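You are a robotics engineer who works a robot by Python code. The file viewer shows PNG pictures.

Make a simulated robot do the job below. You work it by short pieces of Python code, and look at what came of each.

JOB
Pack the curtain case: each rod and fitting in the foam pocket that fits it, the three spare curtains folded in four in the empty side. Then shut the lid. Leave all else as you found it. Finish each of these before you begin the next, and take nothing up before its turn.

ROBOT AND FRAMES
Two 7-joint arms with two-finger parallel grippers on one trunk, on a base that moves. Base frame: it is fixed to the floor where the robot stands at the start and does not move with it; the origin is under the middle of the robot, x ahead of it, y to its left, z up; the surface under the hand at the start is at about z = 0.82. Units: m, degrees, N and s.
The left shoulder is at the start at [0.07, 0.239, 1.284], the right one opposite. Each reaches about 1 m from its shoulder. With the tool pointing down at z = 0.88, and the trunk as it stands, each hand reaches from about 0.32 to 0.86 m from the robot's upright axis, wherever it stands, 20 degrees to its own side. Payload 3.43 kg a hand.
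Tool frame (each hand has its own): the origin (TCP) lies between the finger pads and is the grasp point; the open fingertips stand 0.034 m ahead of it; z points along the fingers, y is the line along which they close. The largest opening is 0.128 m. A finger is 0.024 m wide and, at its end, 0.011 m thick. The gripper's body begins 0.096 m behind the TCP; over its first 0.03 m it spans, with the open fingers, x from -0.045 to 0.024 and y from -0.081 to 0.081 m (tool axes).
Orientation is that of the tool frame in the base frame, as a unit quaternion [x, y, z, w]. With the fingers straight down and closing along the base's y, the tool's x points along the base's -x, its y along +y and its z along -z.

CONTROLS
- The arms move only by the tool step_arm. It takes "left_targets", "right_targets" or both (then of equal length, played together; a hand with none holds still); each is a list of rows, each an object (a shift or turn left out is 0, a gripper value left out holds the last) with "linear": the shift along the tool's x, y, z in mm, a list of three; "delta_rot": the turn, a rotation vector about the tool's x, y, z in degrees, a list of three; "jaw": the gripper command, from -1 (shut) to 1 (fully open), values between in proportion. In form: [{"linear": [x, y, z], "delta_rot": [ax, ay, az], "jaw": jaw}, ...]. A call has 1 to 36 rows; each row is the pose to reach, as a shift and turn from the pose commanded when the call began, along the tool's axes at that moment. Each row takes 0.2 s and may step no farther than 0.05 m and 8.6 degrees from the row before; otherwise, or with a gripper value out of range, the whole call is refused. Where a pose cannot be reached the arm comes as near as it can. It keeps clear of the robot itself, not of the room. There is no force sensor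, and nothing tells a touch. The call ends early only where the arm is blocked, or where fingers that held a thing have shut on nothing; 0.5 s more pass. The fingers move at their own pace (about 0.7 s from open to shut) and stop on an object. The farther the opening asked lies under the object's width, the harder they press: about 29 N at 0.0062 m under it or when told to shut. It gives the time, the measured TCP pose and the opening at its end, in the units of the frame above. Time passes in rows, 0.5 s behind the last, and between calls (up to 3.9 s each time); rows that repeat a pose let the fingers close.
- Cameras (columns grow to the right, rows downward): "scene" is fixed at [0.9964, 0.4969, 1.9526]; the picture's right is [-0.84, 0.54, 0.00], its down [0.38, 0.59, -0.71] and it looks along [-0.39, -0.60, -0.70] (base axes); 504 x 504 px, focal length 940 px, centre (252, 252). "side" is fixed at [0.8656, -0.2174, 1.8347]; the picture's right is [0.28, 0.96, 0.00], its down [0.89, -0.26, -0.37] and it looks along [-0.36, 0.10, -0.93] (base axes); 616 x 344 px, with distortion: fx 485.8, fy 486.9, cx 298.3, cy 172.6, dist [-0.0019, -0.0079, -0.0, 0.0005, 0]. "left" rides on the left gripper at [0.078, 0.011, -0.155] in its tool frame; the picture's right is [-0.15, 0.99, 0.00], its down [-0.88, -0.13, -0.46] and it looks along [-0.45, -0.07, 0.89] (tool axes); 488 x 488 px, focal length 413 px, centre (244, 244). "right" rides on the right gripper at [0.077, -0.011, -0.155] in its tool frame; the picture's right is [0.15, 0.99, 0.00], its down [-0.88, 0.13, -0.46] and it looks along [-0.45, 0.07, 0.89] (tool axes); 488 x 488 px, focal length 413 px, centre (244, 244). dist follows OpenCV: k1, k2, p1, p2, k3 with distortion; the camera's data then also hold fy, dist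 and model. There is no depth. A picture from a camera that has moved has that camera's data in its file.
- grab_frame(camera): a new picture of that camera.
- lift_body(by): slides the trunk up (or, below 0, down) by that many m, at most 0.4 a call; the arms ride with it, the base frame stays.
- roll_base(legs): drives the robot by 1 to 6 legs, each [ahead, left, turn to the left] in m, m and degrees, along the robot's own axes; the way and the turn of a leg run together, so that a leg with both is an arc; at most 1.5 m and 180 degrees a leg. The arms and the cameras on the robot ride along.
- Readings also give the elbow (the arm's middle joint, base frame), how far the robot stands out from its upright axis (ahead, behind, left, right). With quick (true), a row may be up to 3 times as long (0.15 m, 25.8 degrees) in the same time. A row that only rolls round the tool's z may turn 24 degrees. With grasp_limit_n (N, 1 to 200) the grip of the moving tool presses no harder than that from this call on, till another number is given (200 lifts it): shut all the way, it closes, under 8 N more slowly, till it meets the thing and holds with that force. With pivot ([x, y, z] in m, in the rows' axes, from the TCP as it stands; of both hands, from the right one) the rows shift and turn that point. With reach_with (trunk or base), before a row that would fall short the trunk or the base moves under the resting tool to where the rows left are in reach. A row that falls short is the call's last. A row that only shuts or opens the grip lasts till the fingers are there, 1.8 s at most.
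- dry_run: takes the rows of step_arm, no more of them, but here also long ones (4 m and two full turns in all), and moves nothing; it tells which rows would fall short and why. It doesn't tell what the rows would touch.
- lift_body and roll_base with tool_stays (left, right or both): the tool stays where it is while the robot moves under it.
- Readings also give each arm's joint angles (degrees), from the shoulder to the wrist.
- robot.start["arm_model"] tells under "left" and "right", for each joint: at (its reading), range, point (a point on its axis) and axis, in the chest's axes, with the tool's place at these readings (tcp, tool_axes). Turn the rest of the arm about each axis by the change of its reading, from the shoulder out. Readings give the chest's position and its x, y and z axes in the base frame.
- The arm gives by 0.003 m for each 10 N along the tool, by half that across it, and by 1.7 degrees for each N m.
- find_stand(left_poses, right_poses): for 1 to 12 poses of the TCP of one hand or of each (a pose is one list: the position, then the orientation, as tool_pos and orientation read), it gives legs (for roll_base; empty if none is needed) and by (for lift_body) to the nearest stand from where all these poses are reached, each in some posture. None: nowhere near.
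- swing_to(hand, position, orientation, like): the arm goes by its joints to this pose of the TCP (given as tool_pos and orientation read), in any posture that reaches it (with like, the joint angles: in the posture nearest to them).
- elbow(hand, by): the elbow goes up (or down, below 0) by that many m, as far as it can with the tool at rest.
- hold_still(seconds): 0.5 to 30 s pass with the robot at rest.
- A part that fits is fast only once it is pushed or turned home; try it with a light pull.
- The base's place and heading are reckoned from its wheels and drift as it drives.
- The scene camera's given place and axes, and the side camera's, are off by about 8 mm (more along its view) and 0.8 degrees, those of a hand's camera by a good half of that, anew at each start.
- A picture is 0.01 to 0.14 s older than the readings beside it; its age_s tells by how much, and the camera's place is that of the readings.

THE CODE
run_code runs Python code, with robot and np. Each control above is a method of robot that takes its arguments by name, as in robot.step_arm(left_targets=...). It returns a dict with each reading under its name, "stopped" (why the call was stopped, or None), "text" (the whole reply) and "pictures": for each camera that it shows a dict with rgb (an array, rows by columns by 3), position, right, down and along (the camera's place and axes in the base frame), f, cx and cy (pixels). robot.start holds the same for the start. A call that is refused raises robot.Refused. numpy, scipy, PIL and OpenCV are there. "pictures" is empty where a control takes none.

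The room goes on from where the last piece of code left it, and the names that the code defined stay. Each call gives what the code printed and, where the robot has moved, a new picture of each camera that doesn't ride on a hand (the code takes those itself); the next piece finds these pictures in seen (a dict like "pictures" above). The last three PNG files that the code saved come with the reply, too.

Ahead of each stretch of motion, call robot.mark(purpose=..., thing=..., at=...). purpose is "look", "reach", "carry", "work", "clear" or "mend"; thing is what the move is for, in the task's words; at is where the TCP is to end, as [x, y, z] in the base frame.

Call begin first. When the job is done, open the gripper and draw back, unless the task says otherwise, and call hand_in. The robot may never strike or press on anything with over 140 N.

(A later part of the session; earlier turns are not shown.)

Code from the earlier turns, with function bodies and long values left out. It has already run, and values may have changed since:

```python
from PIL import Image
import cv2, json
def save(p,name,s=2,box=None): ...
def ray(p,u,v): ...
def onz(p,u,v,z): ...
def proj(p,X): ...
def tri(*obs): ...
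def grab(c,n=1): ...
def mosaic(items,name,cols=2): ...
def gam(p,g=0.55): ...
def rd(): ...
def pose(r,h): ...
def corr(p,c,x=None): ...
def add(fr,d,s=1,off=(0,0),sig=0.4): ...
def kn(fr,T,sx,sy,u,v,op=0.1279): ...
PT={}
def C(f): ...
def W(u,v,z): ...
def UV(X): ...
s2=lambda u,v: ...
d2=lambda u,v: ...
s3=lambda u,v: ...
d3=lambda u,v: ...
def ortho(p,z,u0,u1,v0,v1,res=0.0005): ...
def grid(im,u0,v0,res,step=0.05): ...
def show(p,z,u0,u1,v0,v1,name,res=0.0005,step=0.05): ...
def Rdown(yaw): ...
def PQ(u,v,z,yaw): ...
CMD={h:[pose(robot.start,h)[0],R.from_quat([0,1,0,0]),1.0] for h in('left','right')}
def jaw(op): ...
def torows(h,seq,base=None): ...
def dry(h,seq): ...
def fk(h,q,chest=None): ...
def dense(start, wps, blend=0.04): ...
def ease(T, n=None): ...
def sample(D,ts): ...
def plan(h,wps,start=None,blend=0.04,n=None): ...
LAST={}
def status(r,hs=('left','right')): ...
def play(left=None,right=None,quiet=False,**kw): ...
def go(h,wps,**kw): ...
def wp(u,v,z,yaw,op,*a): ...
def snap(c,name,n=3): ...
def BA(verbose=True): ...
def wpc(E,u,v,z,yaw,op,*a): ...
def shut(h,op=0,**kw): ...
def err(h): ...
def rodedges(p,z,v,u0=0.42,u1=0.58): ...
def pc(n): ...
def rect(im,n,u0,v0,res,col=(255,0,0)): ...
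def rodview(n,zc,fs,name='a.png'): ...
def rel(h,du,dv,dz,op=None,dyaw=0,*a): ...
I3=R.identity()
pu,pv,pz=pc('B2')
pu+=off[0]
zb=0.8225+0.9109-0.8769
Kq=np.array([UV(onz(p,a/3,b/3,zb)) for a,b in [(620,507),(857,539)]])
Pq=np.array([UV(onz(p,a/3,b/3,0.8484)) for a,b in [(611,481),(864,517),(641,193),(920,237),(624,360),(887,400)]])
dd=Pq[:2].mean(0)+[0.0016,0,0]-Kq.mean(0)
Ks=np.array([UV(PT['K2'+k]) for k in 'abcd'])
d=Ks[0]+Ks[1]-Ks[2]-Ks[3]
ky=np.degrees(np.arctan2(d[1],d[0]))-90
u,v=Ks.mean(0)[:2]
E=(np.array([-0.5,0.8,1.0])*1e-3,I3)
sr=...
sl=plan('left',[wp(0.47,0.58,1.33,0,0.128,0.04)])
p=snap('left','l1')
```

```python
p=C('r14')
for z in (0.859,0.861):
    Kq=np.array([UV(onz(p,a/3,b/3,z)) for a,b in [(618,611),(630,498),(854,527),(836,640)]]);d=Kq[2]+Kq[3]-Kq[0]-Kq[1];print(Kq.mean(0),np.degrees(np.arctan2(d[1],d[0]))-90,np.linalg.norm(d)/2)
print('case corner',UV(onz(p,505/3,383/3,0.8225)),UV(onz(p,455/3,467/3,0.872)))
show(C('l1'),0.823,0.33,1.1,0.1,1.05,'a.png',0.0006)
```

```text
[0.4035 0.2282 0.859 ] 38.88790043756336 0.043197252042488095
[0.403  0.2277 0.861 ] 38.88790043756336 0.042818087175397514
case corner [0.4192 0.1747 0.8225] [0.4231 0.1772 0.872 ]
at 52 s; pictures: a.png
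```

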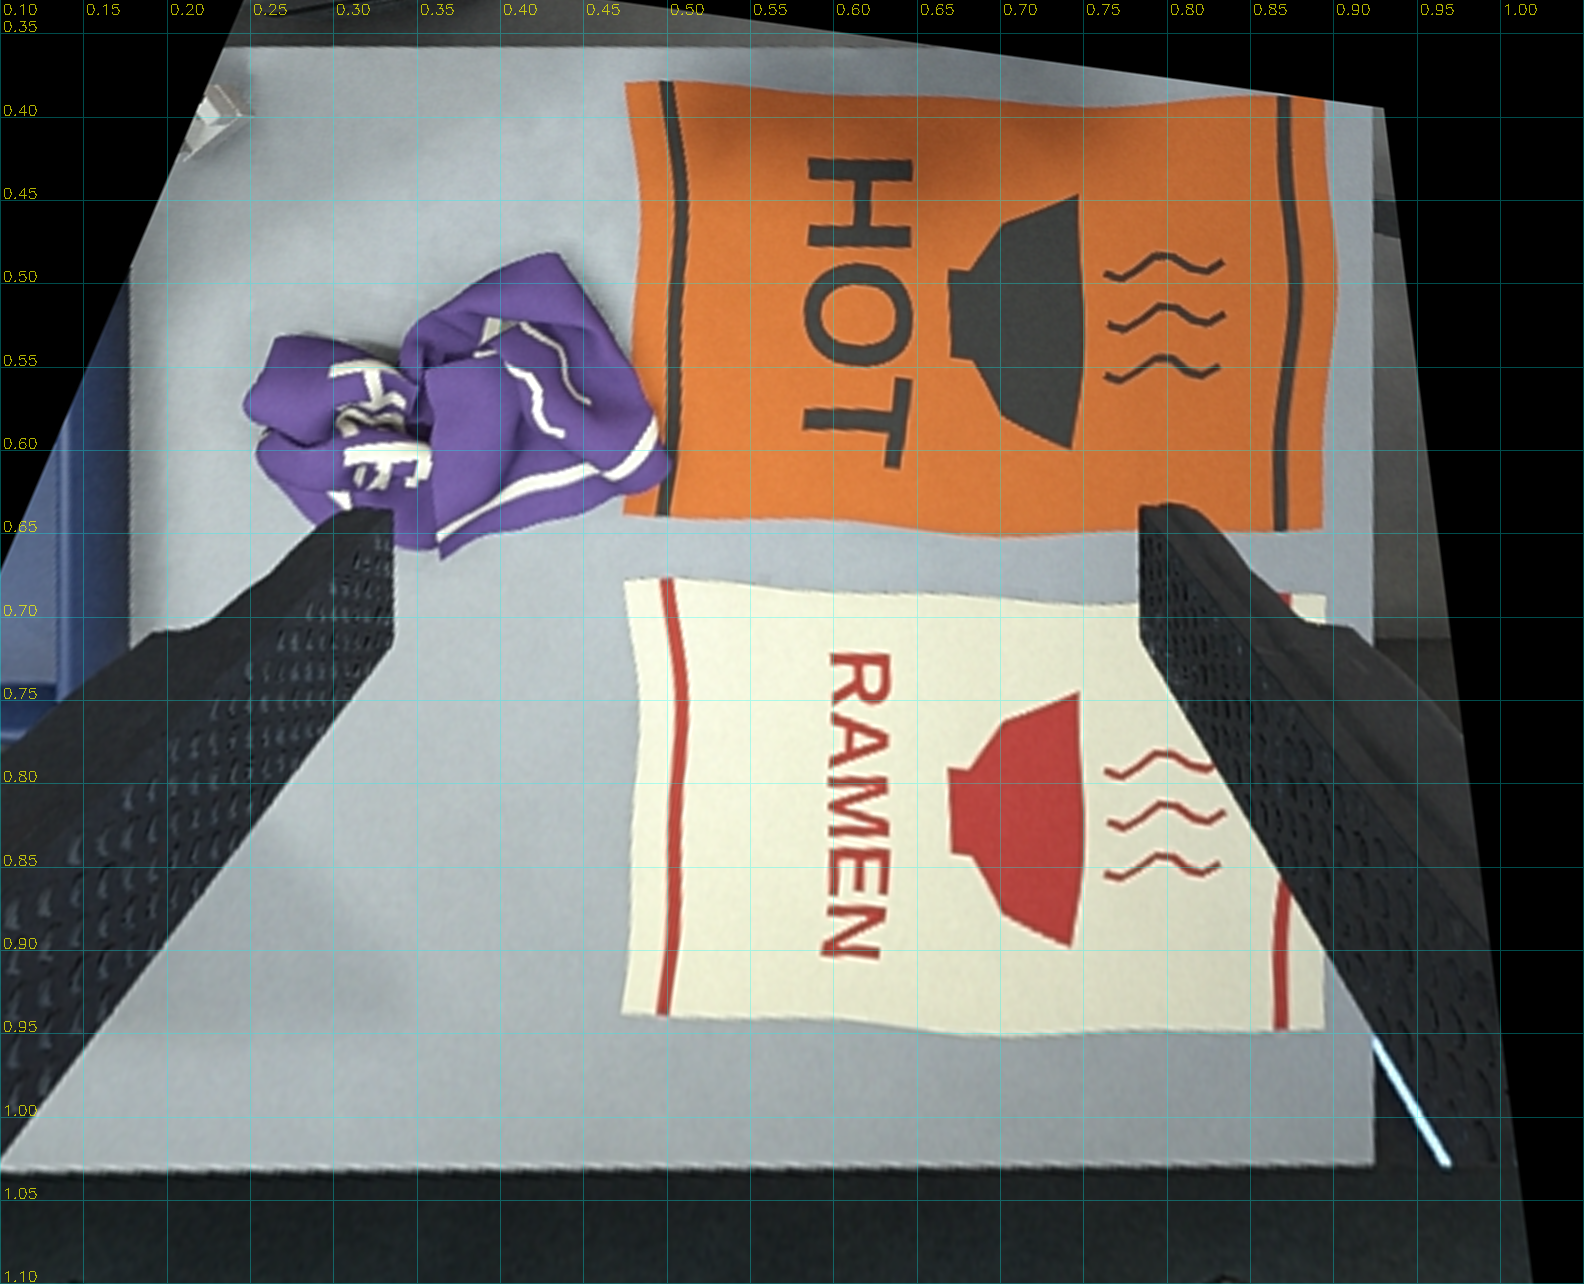

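```python
E=err('right')
u,v,ky=0.4031,0.2279,38.8
r=go('right',[wpc(E,u,v,0.877,ky,0.056,0.02)])
r=shut('right')
G=pose(r,'right');off=G[1].inv().apply(W(u,v,0.86)-G[0]);print('in hand',off)
pu,pv,pz=pc('B1');pu+=off[0];pv-=0.0005
E=err('right');E2=(np.array([-0.6,0.0,1.0])*1e-3,I3)
robot.mark(purpose='carry',thing='second bracket',at=list(map(float,W(pu,pv,0.894))))
if 0.038<r['right_opening']<0.046:
    r=go('right',[rel('right',0,0,0.05,None,0,0.025),wpc(E,u+0.01,v-0.015,0.975,ky-2,0,0.04),wpc(E2,pu,pv+0.005,0.97,0,0,0.045),wpc(E2,pu,pv,0.911,0,0,0.02)])
p=snap('right','r15');save(p,'b.png',3)
```

```text
right uvz [0.4021 0.2282 0.8776] err mm [-1.7  0.   0.9] deg [ 0.03 -0.11  0.02] open 0.0549 q [85.6, -6.5, -111.3, 98.1, -98.2, 70.1, -101.8]
t 53.5 stopped None chest [0.0051, 0.003, 1.2784]
right uvz [0.4031 0.2286 0.8774] err mm [-0.6  0.3  0.7] deg [-0.14  0.08  0.02] open 0.0429 q [85.6, -6.5, -111.3, 97.7, -98.0, 70.2, -102.1]
t 54.4 stopped None chest [0.005, 0.003, 1.2784]
in hand [ 0.0005 -0.0006  0.0174]
right uvz [ 0.6545 -0.2208  0.9116] err mm [-1.3  0.6  1.6] deg [ 0.1  -0.12 -0.13] open 0.0429 q [92.1, 49.9, -113.6, 98.5, -92.1, 67.8, -120.8]
t 59.3 stopped None chest [0.005, 0.0005, 1.2787]
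at 59 s; pictures: scene, side, b.png
```

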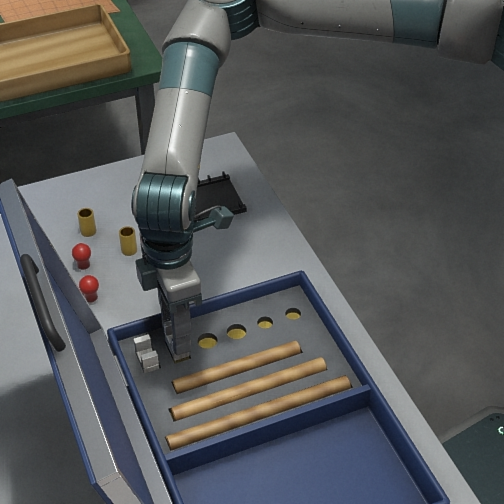

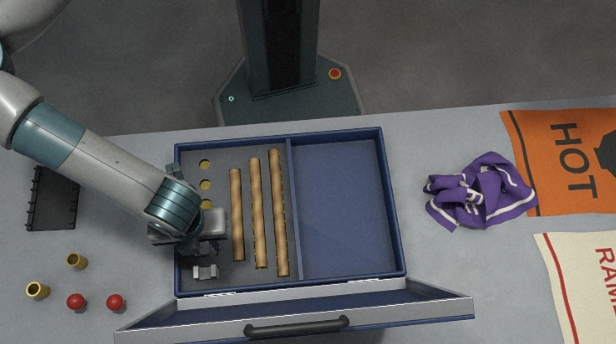

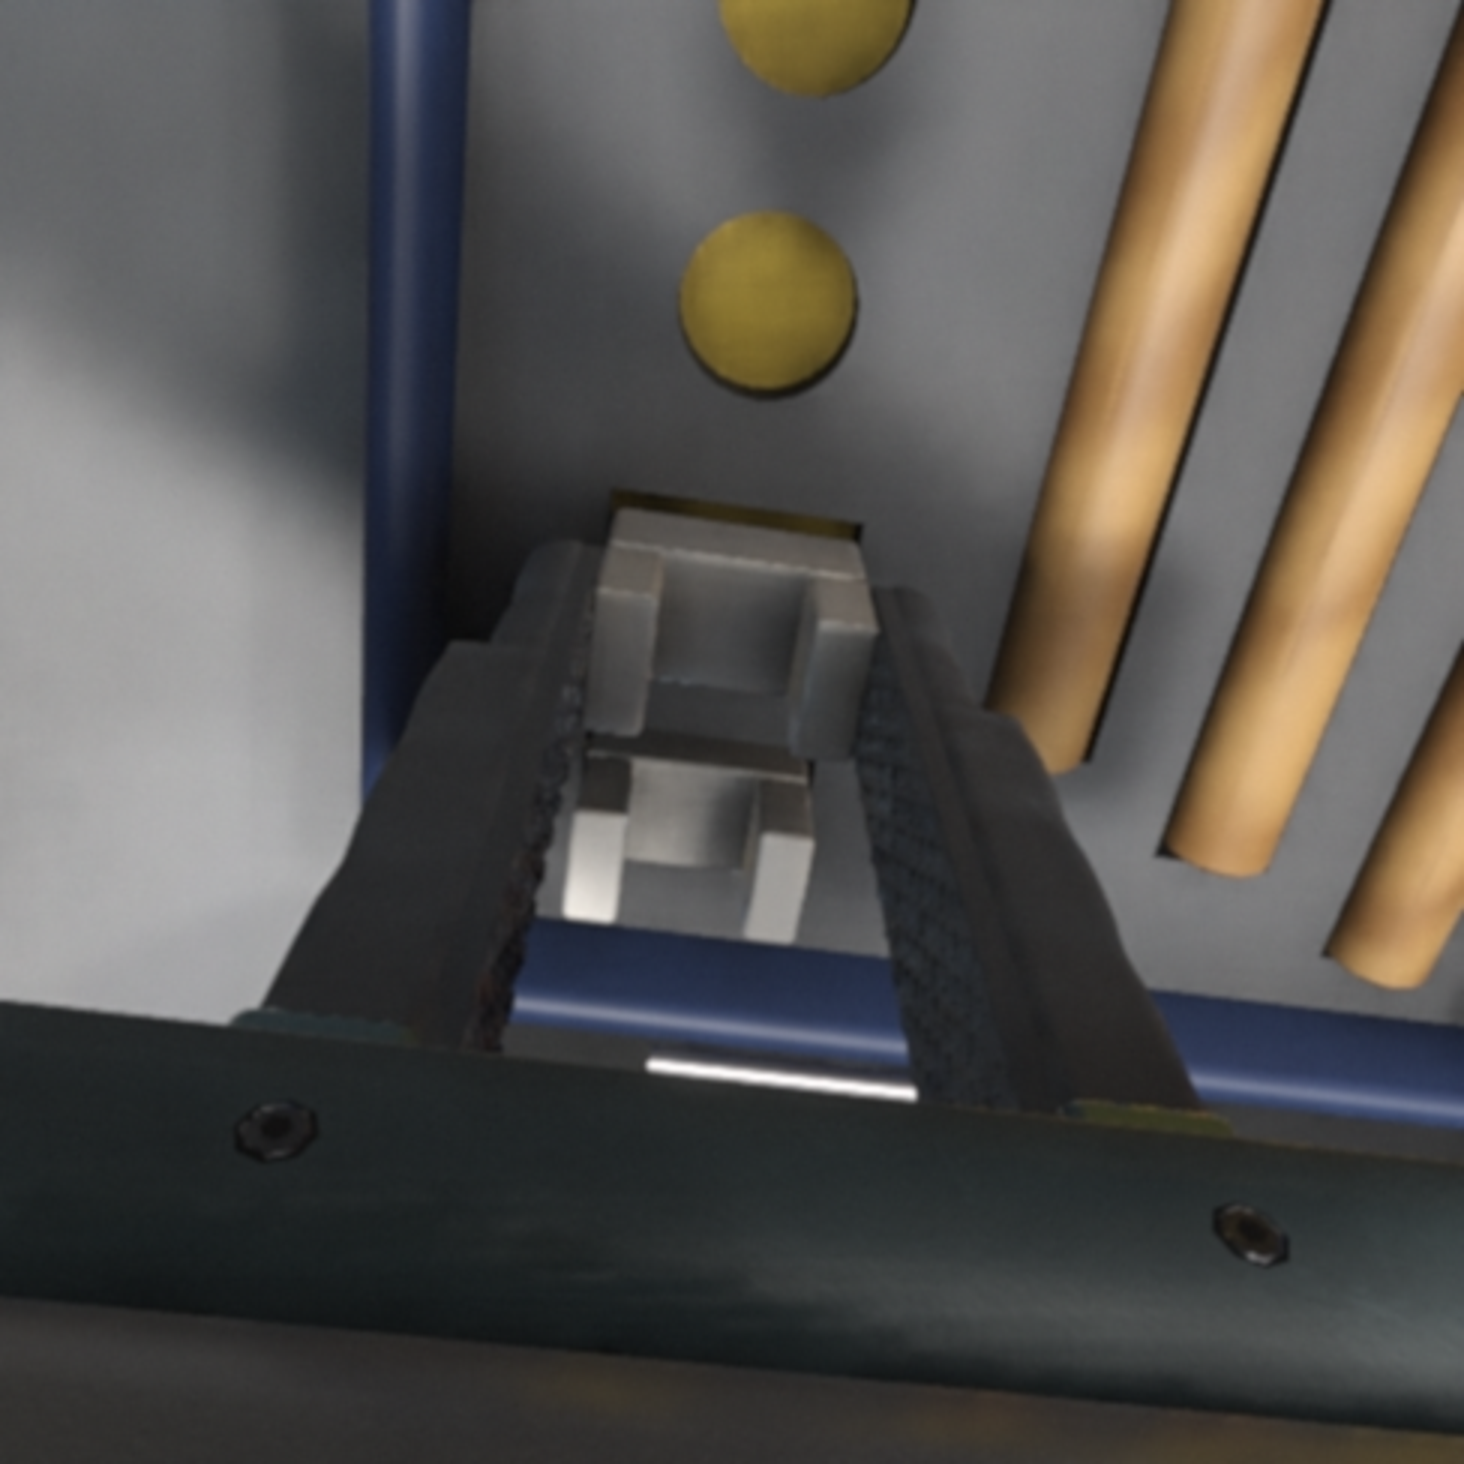

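```python
p=C('r15')
zb=0.8225+0.9116-0.8774
Kq=np.array([UV(onz(p,a/3,b/3,zb)) for a,b in [(620,507),(857,540)]])
Pq=np.array([UV(onz(p,a/3,b/3,0.8484)) for a,b in [(612,489),(864,524)]]);print(Pq,Kq)
dd=Pq[:2].mean(0)+[0.0016,0,0]-Kq.mean(0);print(dd)
assert np.abs(dd[:2]).max()<0.003
r=go('right',[rel('right',dd[0],dd[1],-0.004,None,0,0.006),rel('right',dd[0],dd[1],0.8950-0.9116,None,0,0.007)])
p=snap('right','r16');save(p,'b.png',2)
assert pose(r,'right')[0][2]<0.8975
robot.mark(purpose='clear',thing='second bracket',at=list(map(float,W(pu,pv,0.95))))
r=shut('right',0.052)
E=(np.array([-0.8,-0.3,1.0])*1e-3,I3)
u,v=UV(PT['tube2'])[:2]
robot.mark(purpose='reach',thing='brass sleeve',at=list(map(float,W(u,v,0.878))))
r=go('right',[rel('right',0,0,0.04,0.052,0,0.03),wpc(E,pu,pv-0.02,0.965,-1,0.052,0.04),wpc(E,u,v,0.965,-20,0.052,0.045),wpc(E,u,v,0.925,-20,0.052,0.03)])
p=snap('right','r17');save(p,'a.png',3)
```

```text
[[ 0.6419 -0.2442  0.8484]
 [ 0.6418 -0.1976  0.8484]] [[ 0.6424 -0.242   0.8567]
 [ 0.6424 -0.1996  0.8567]]
[ 0.0011 -0.0001 -0.0083]
right uvz [ 0.6555 -0.221   0.8956] err mm [-1.4  0.5  2.2] deg [ 0.11 -0.01 -0.01] open 0.0429 q [90.4, 49.3, -113.7, 97.2, -92.8, 66.5, -121.3]
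t 60.5 stopped None chest [0.0045, 0.0006, 1.2788]
right uvz [ 0.6564 -0.2213  0.8945] err mm [-0.5  0.1  1.1] deg [ 0.01  0.11 -0.01] open 0.052 q [90.4, 49.2, -113.7, 97.0, -92.8, 66.6, -121.4]
t 61.0 stopped None chest [0.0053, 0.0004, 1.2787]
right uvz [ 0.6529 -0.4857  0.9254] err mm [-0.5  0.1  1.4] deg [-0.36 -0.02  0.15] open 0.052 q [94.7, 71.3, -114.9, 85.7, -87.2, 69.6, -136.1]
t 63.6 stopped None chest [0.0043, -0.0004, 1.2782]
at 64 s; pictures: scene, side, b.png, a.png
```

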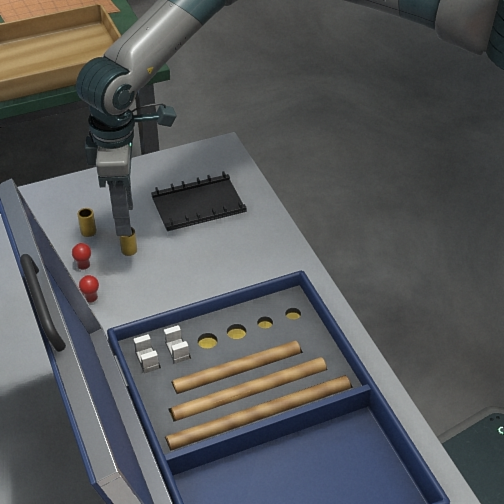

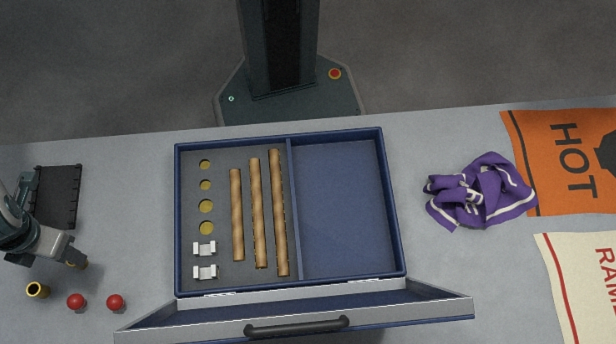

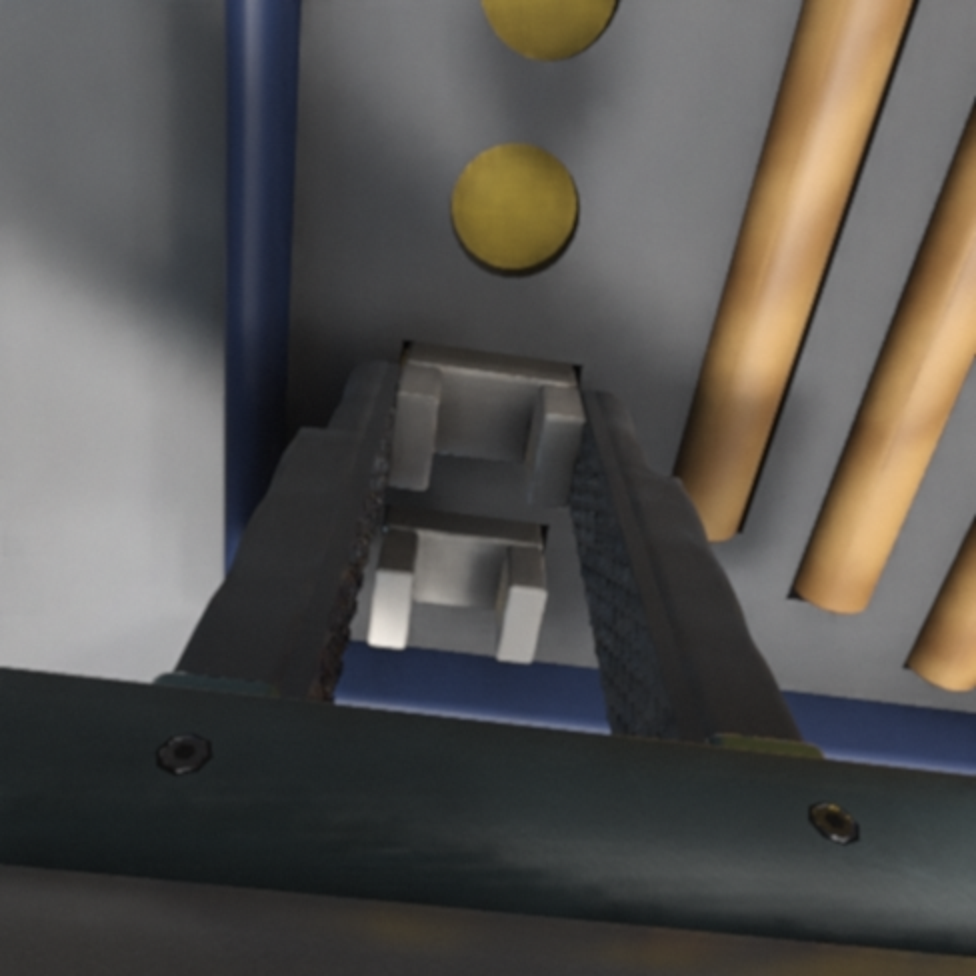

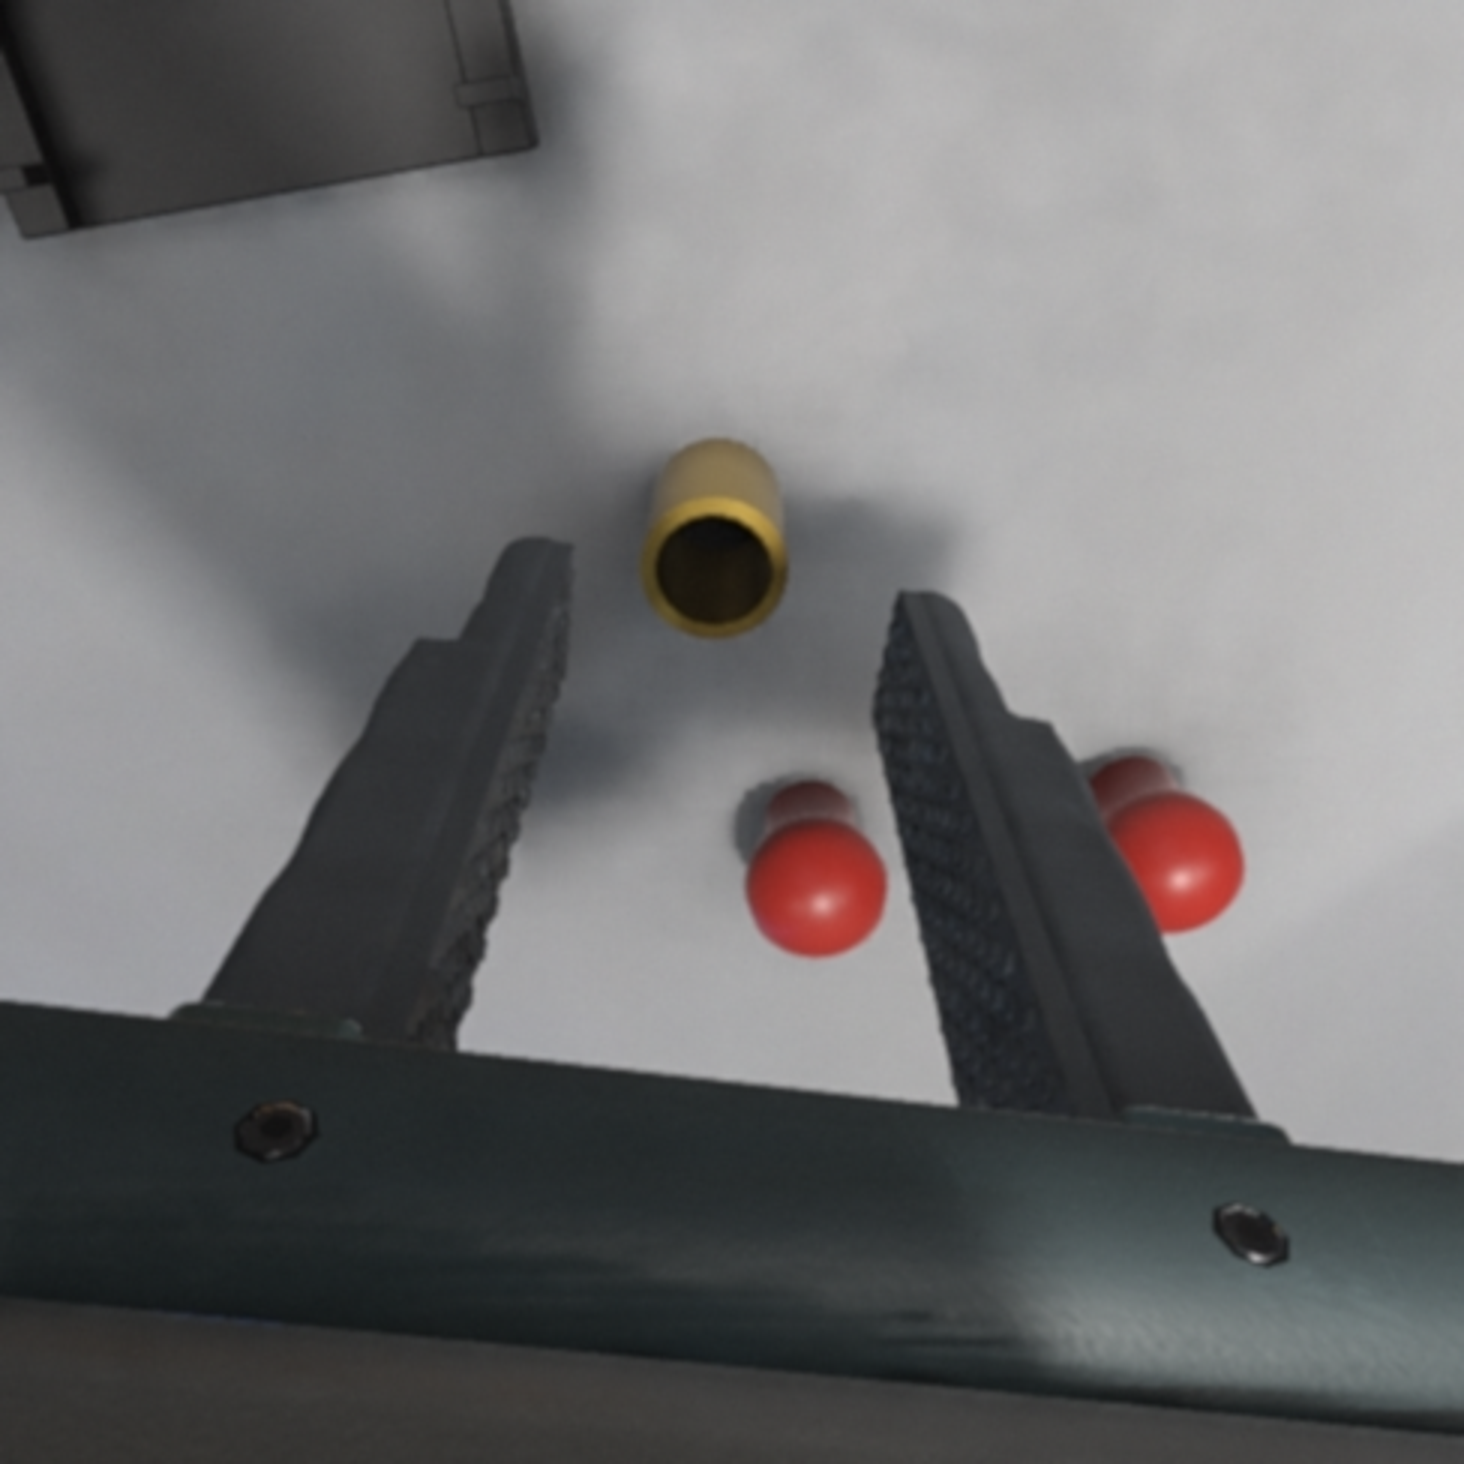

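```python
add('r17',dict(tube2=(715,570),ball1=(817,888),ball2=(1172,863)),3,sig=0.5)
add('r15',dict(C4=(768,304),B1nr=(612,489),B1nl=(864,524)),3,sig=0.6)
add('r12',dict(B2nr=(611,481),B2nl=(864,517),B1nr=(641,193),B1nl=(920,237),B1fr=(624,360),B1fl=(887,400)),3,sig=0.6)
info=BA(False)
for n in ['tube1','tube2','ball1','ball2','C1','C2','C3','C4']: print(n,UV(PT[n]))
print(UV(onz(C('r17'),715/3,570/3,PT['tube2'][2])))
def pickplace(name,u,v,ky,zg,op,pock,wlo,whi):
    E=err('right')
    r=go('right',[wpc(E,u,v,zg,ky,op,0.02)])
    r=shut('right')
    G=pose(r,'right');off=G[1].inv().apply(W(u,v,0.83)-G[0]);print('in hand',off)
    pu,pv,pz=UV(PT[pock]);pu+=off[0]
    E=err('right');E2=(np.array([-0.9,0.3,1.2])*1e-3,I3)
    robot.mark(purpose='carry',thing=name,at=list(map(float,W(pu,pv,zg+0.0175))))
    assert wlo<r['right_opening']<whi
    r=go('right',[rel('right',0,0,0.045,None,0,0.025),wpc(E,u-0.003,v+0.01,0.975,ky+1,0,0.04),wpc(E2,pu,pv-0.005,0.97,0,0,0.045),wpc(E2,pu,pv,zg+0.034,0,0,0.02)])
    return G,r
u,v=UV(onz(C('r17'),715/3,570/3,PT['tube2'][2]))[:2]
G,r=pickplace('brass sleeve',u,v,-20,0.878,0.052,'C4',0.023,0.031)
p=snap('right','r18');save(p,'b.png',6,(150,100,350,300))
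```

```text
tube1 [ 0.7044 -0.5612  0.8638]
tube2 [ 0.6521 -0.4882  0.8633]
ball1 [ 0.7346 -0.4824  0.8514]
ball2 [ 0.7432 -0.4042  0.8516]
C1 [ 0.4627 -0.2208  0.8482]
C2 [ 0.5108 -0.2208  0.8482]
C3 [ 0.5588 -0.2208  0.8482]
C4 [ 0.6063 -0.221   0.8481]
[ 0.6519 -0.4883  0.8633]
right uvz [ 0.6514 -0.4888  0.878 ] err mm [-1.  -0.3  1.4] deg [-0.22  0.06 -0.13] open 0.052 q [89.0, 69.7, -115.1, 82.8, -86.8, 63.9, -137.0]
t 65.0 stopped None chest [0.0044, -0.0004, 1.2782]
right uvz [ 0.6517 -0.4884  0.8779] err mm [-0.7 -0.   1.3] deg [-0.22  0.06 -0.02] open 0.0265 q [89.0, 69.6, -115.1, 82.6, -86.7, 64.0, -137.2]
t 65.6 stopped None chest [0.0043, -0.0005, 1.2782]
in hand [-0.0003  0.0001  0.0479]
right uvz [ 0.6059 -0.2206  0.9123] err mm [-1.   0.8  1.5] deg [-0.24 -0.09 -0.13] open 0.0265 q [92.5, 53.3, -114.2, 108.4, -96.2, 68.5, -113.5]
t 68.8 stopped None chest [0.0048, 0.0004, 1.278]
at 69 s; pictures: scene, side, b.png
```

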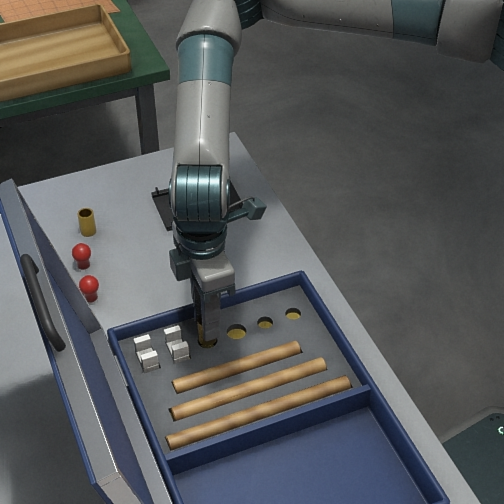

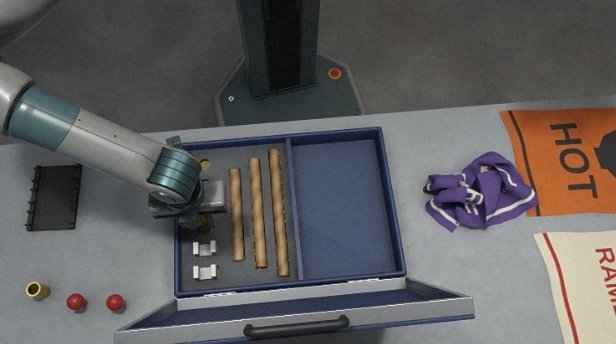

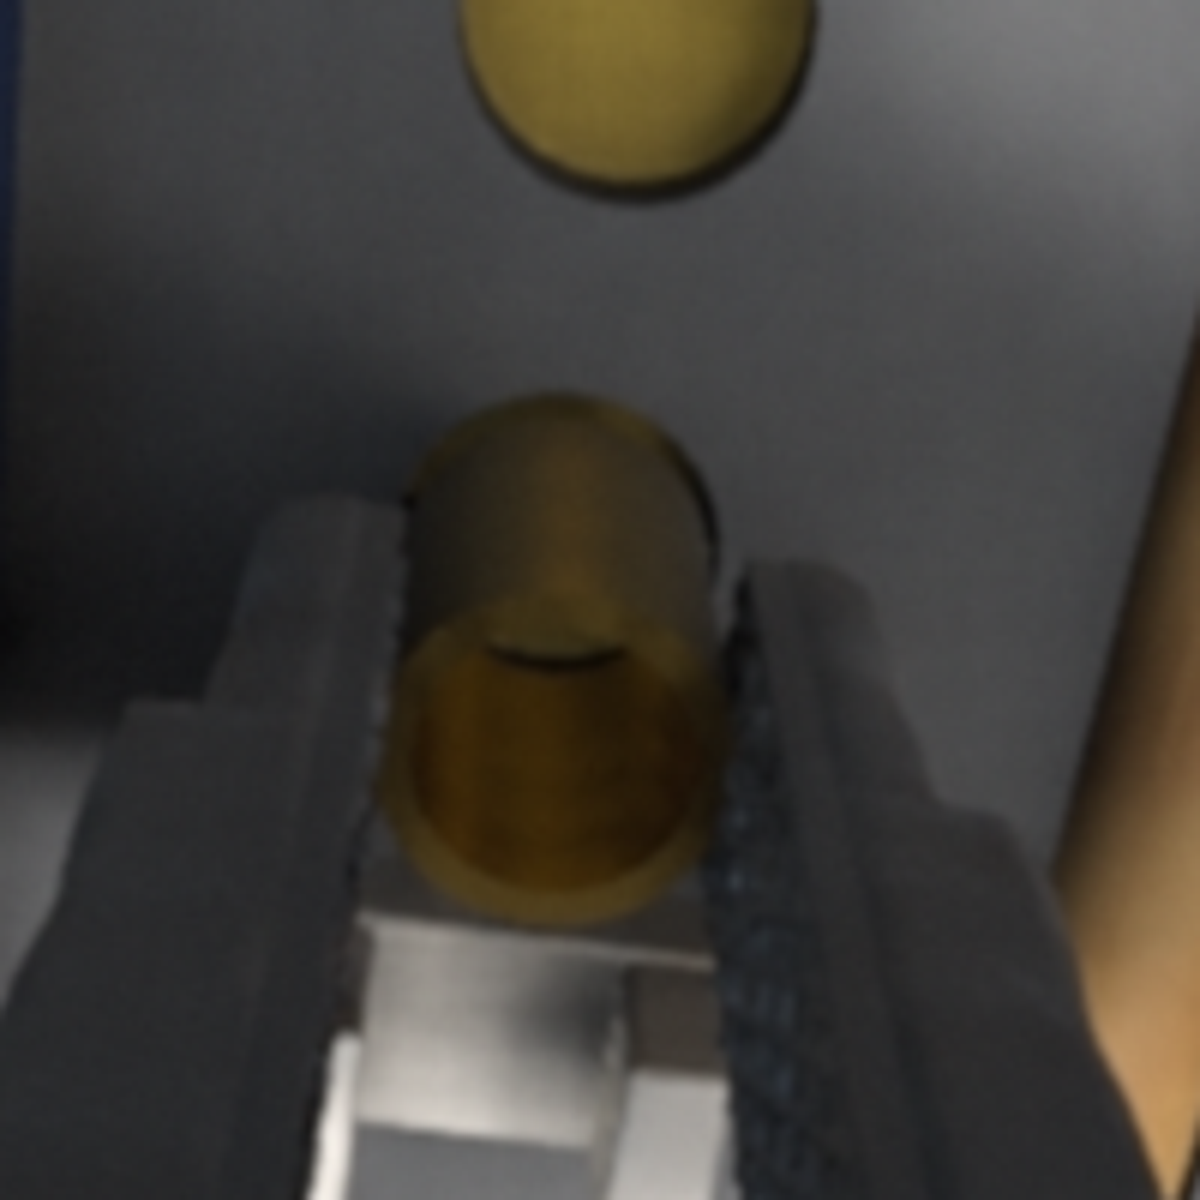

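```python
def circ(p,c,rad,z,n=60):
    t=np.linspace(0,2*np.pi,n);return proj(p,np.array([W(c[0]+rad*np.cos(a),c[1]+rad*np.sin(a),z) for a in t]))
def overlay(p,box,s,curves,name,g=0.6):
    im=np.array(Image.fromarray(gam(p,g)['rgb']).crop(box).resize(((box[2]-box[0])*s,(box[3]-box[1])*s),Image.BICUBIC))
    for c,col in curves: cv2.polylines(im,[((c-box[:2])*s).round().astype(np.int32)],False,col,1)
    Image.fromarray(im).save(name)
p=C('r18');T=pose(r,'right');t=UV(T[0]);dz=T[0][2]-G[0][2]
print(t,UV(onz(p,150+555/6,100+760/6,0.864+dz)),UV(PT['C4']))
overlay(p,(190,130,300,270),9,[(circ(p,UV(PT['C4']),0.0153,0.8482),(255,0,0)),(circ(p,t,0.0135,0.8225+dz),(0,255,0)),(circ(p,t,0.0135,0.864+dz),(0,255,0))],'a.png')
```

```text
[ 0.6059 -0.2206  0.9123] [ 0.6053 -0.221   0.8984] [ 0.6063 -0.221   0.8481]
at 69 s; pictures: a.png
```

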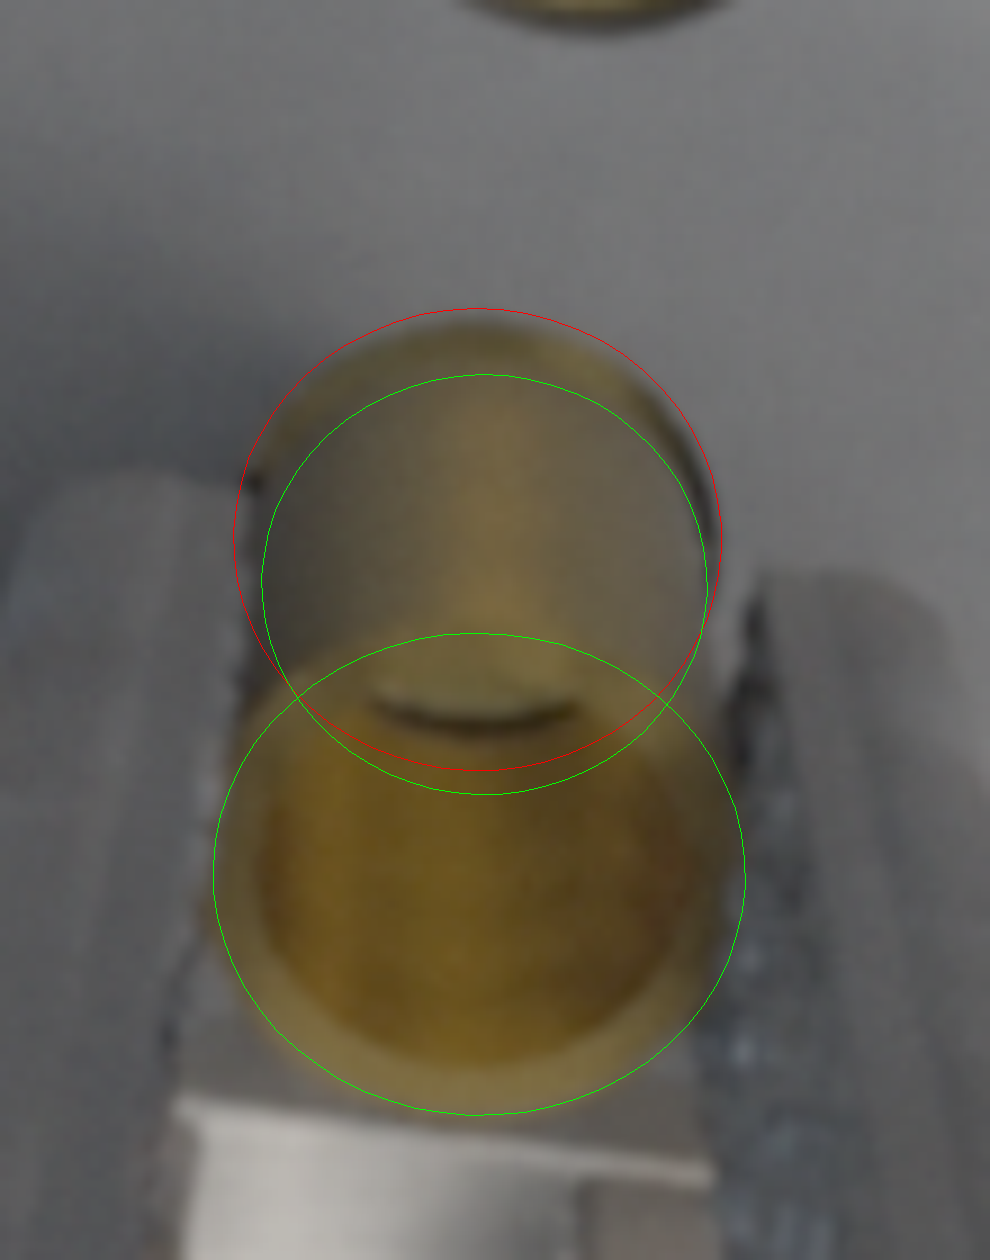

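```python
def setdown(du,dv,zg,name,op):
    z=pose(LAST['r'],'right')[0][2]
    r=go('right',[rel('right',du,dv,-0.004,None,0,0.006),rel('right',du,dv,zg+0.0177-z,None,0,0.007)])
    p=snap('right','tmp');save(gam(p),'b.png',4,(150,100,350,300))
    assert pose(r,'right')[0][2]<zg+0.0202
    robot.mark(purpose='clear',thing=name,at=list(map(float,CMD['right'][0]+[0,0,0.06])))
    return shut('right',op)
def hover(name,u,v,ky,op,zg):
    E=(np.array([-0.8,-0.1,1.2])*1e-3,I3)
    pu,pv,_=UV(CMD['right'][0])
    robot.mark(purpose='reach',thing=name,at=list(map(float,W(u,v,zg))))
    return go('right',[rel('right',0,0,0.042,None,0,0.03),wpc(E,pu+0.003,pv-0.02,0.968,-1,op,0.04),wpc(E,u,v,0.965,ky,op,0.045),wpc(E,u,v,0.925,ky,op,0.03)])
r=setdown(0.0015,-0.0001,G[0][2],'brass sleeve',0.040)
u,v=UV(PT['tube1'])[:2];v-=0.001
r=hover('second brass sleeve',u,v,-30,0.052,0.878)
p=snap('right','r19');save(p,'a.png',3)
```

```text
right uvz [ 0.6073 -0.2211  0.8959] err mm [-1.2  0.4  1.8] deg [-0.24 -0.09 -0.13] open 0.0265 q [91.9, 52.5, -115.9, 107.3, -96.8, 66.5, -113.5]
t 70.0 stopped None chest [0.0048, 0.0004, 1.2763]
right uvz [ 0.607  -0.2211  0.895 ] err mm [-1.5  0.4  0.9] deg [-0.34  0.03 -0.13] open 0.0395 q [91.9, 52.5, -115.9, 107.3, -96.9, 66.5, -113.6]
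t 70.5 stopped None chest [0.0049, 0.0004, 1.2763]
right uvz [ 0.7044 -0.5613  0.9256] err mm [-0.6  0.9  1.8] deg [-0.11  0.04  0.07] open 0.0515 q [90.0, 66.0, -111.4, 62.9, -80.0, 70.8, -144.6]
t 74.2 stopped None chest [0.0045, -0.0006, 1.2797]
at 74 s; pictures: scene, side, b.png, a.png
```

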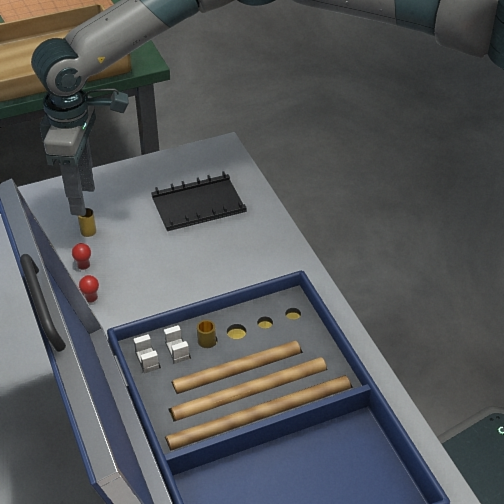

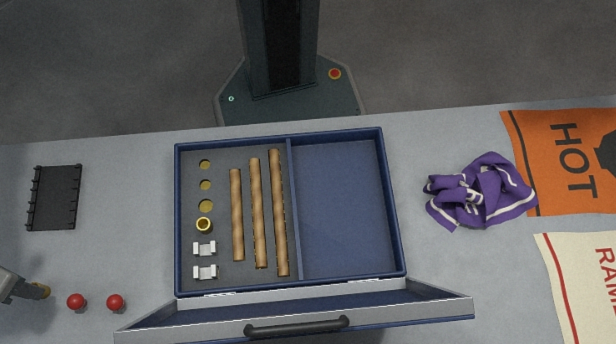

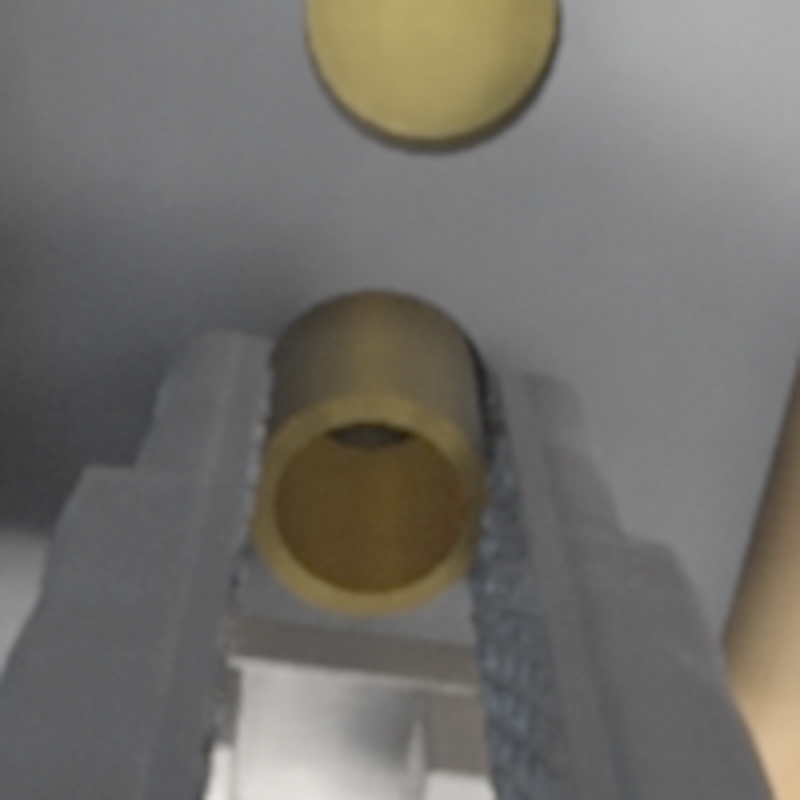

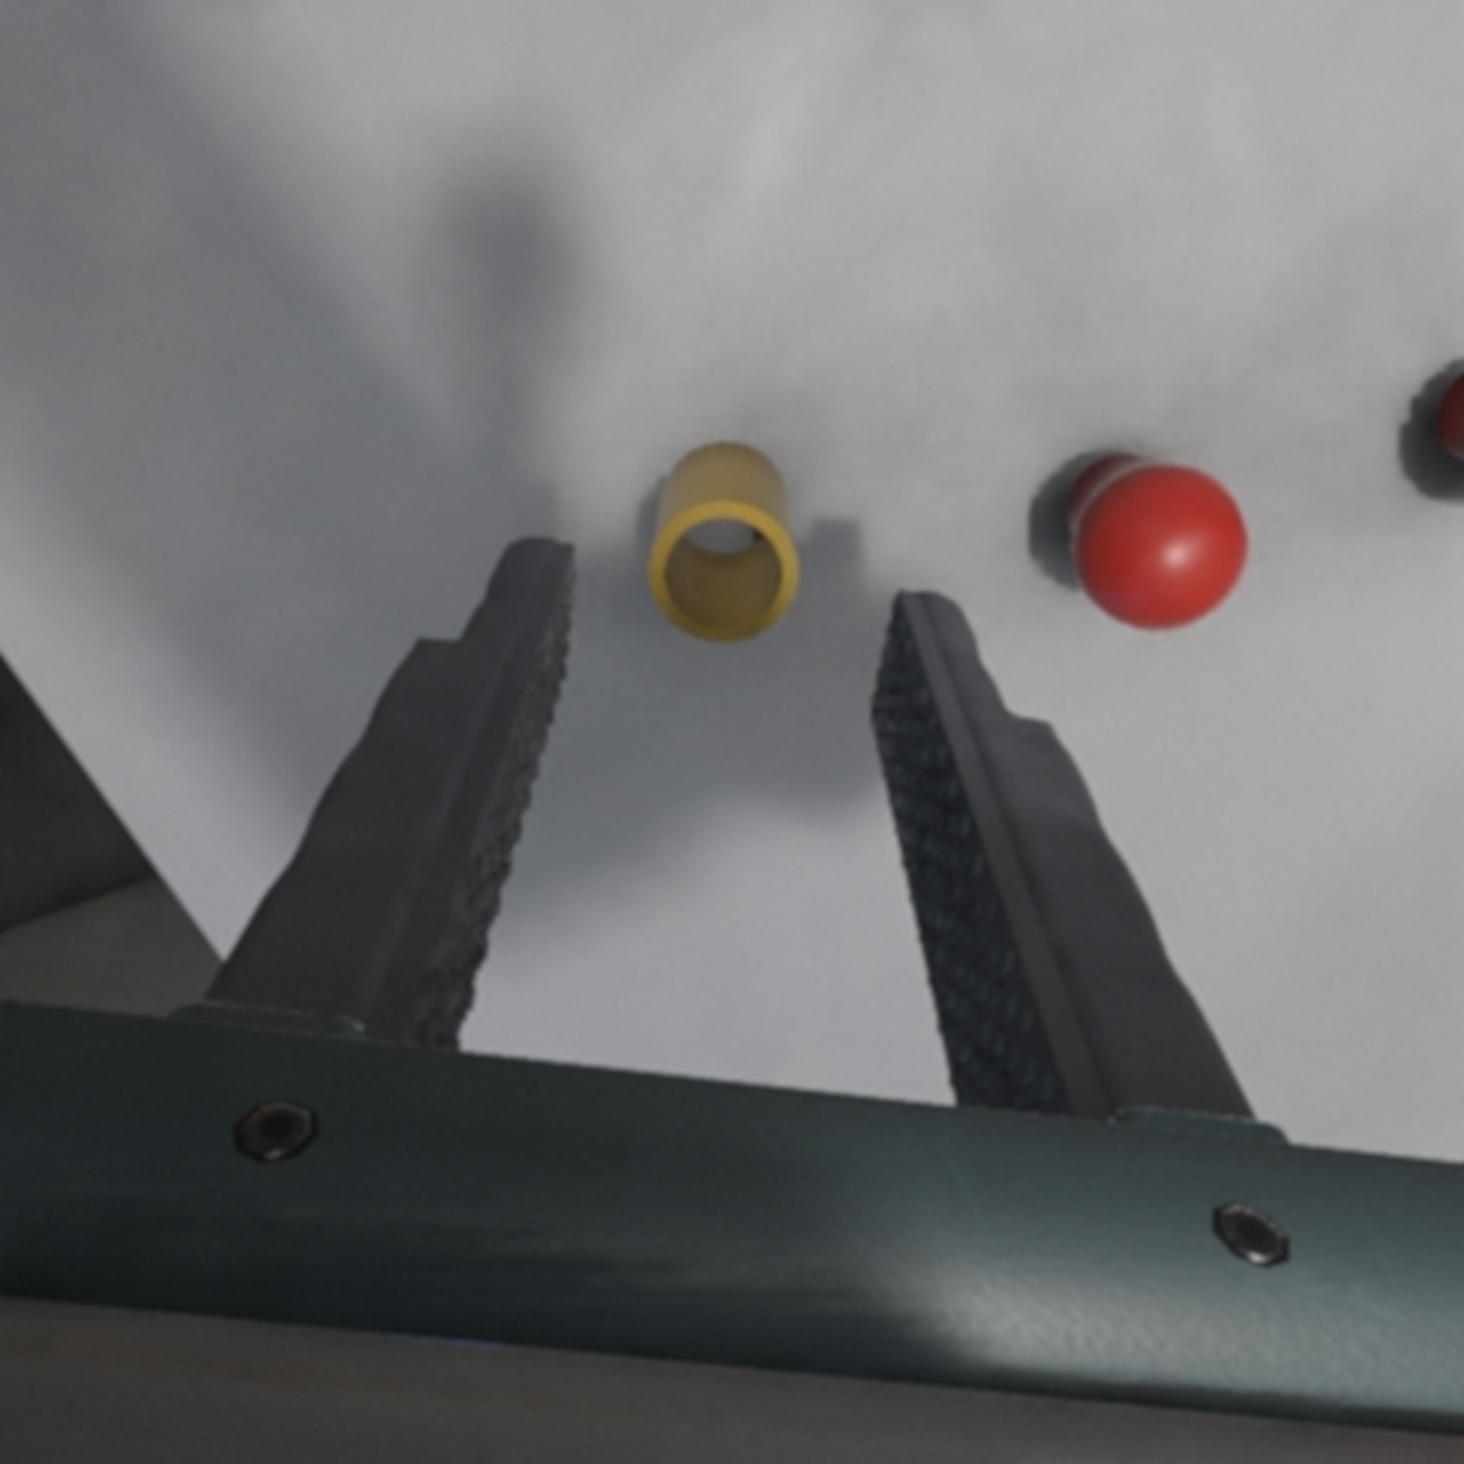

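```python
u,v=UV(onz(C('r19'),724/3,572/3,0.8643))[:2];print(u,v)
X,e=tri((C('r19'),1162/3,546/3),(C('r17'),817/3,888/3),(C('scene0'),50+189/6,130+732/6));print(UV(X),e)
PT['C3']=PT['C3']+W(0.0006,0,0)
G,r=pickplace('second brass sleeve',u,v,-30,0.878,0.052,'C3',0.023,0.031)
p=snap('right','r20');T=pose(r,'right');t=UV(T[0]);dz=T[0][2]-G[0][2];print(t,UV(PT['C3']))
overlay(p,(190,130,300,270),9,[(circ(p,UV(PT['C3']),0.0153,0.8482),(255,0,0)),(circ(p,t,0.0135,0.8225+dz),(0,255,0)),(circ(p,t,0.0135,0.864+dz),(0,255,0))],'a.png')
```

```text
0.703580108730389 -0.5620033915117119
[ 0.7345 -0.4826  0.8512] [0.0003, 0.0001, 0.0003]
right uvz [ 0.7037 -0.5625  0.8778] err mm [-0.7  0.3  1.6] deg [-0.22  0.08  0.14] open 0.0515 q [85.4, 63.8, -113.5, 59.4, -77.0, 65.2, -146.6]
t 75.5 stopped None chest [0.0046, -0.0006, 1.2801]
right uvz [ 0.7039 -0.5624  0.8781] err mm [-0.4  0.4  1.9] deg [-0.22  0.08  0.14] open 0.0268 q [85.4, 63.7, -113.5, 59.3, -77.0, 65.3, -146.6]
t 76.5 stopped None chest [0.0047, -0.0006, 1.2801]
in hand [0.0005 0.0002 0.0481]
right uvz [ 0.5596 -0.2201  0.9123] err mm [-1.1  1.1  1.5] deg [ 0.12  0.1  -0.01] open 0.0268 q [93.1, 56.0, -116.0, 116.9, -99.6, 68.2, -107.3]
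t 80.4 stopped None chest [0.0047, 0.0004, 1.2792]
[ 0.5596 -0.2201  0.9123] [ 0.5594 -0.2208  0.8482]
at 80 s; pictures: scene, side, a.png
```

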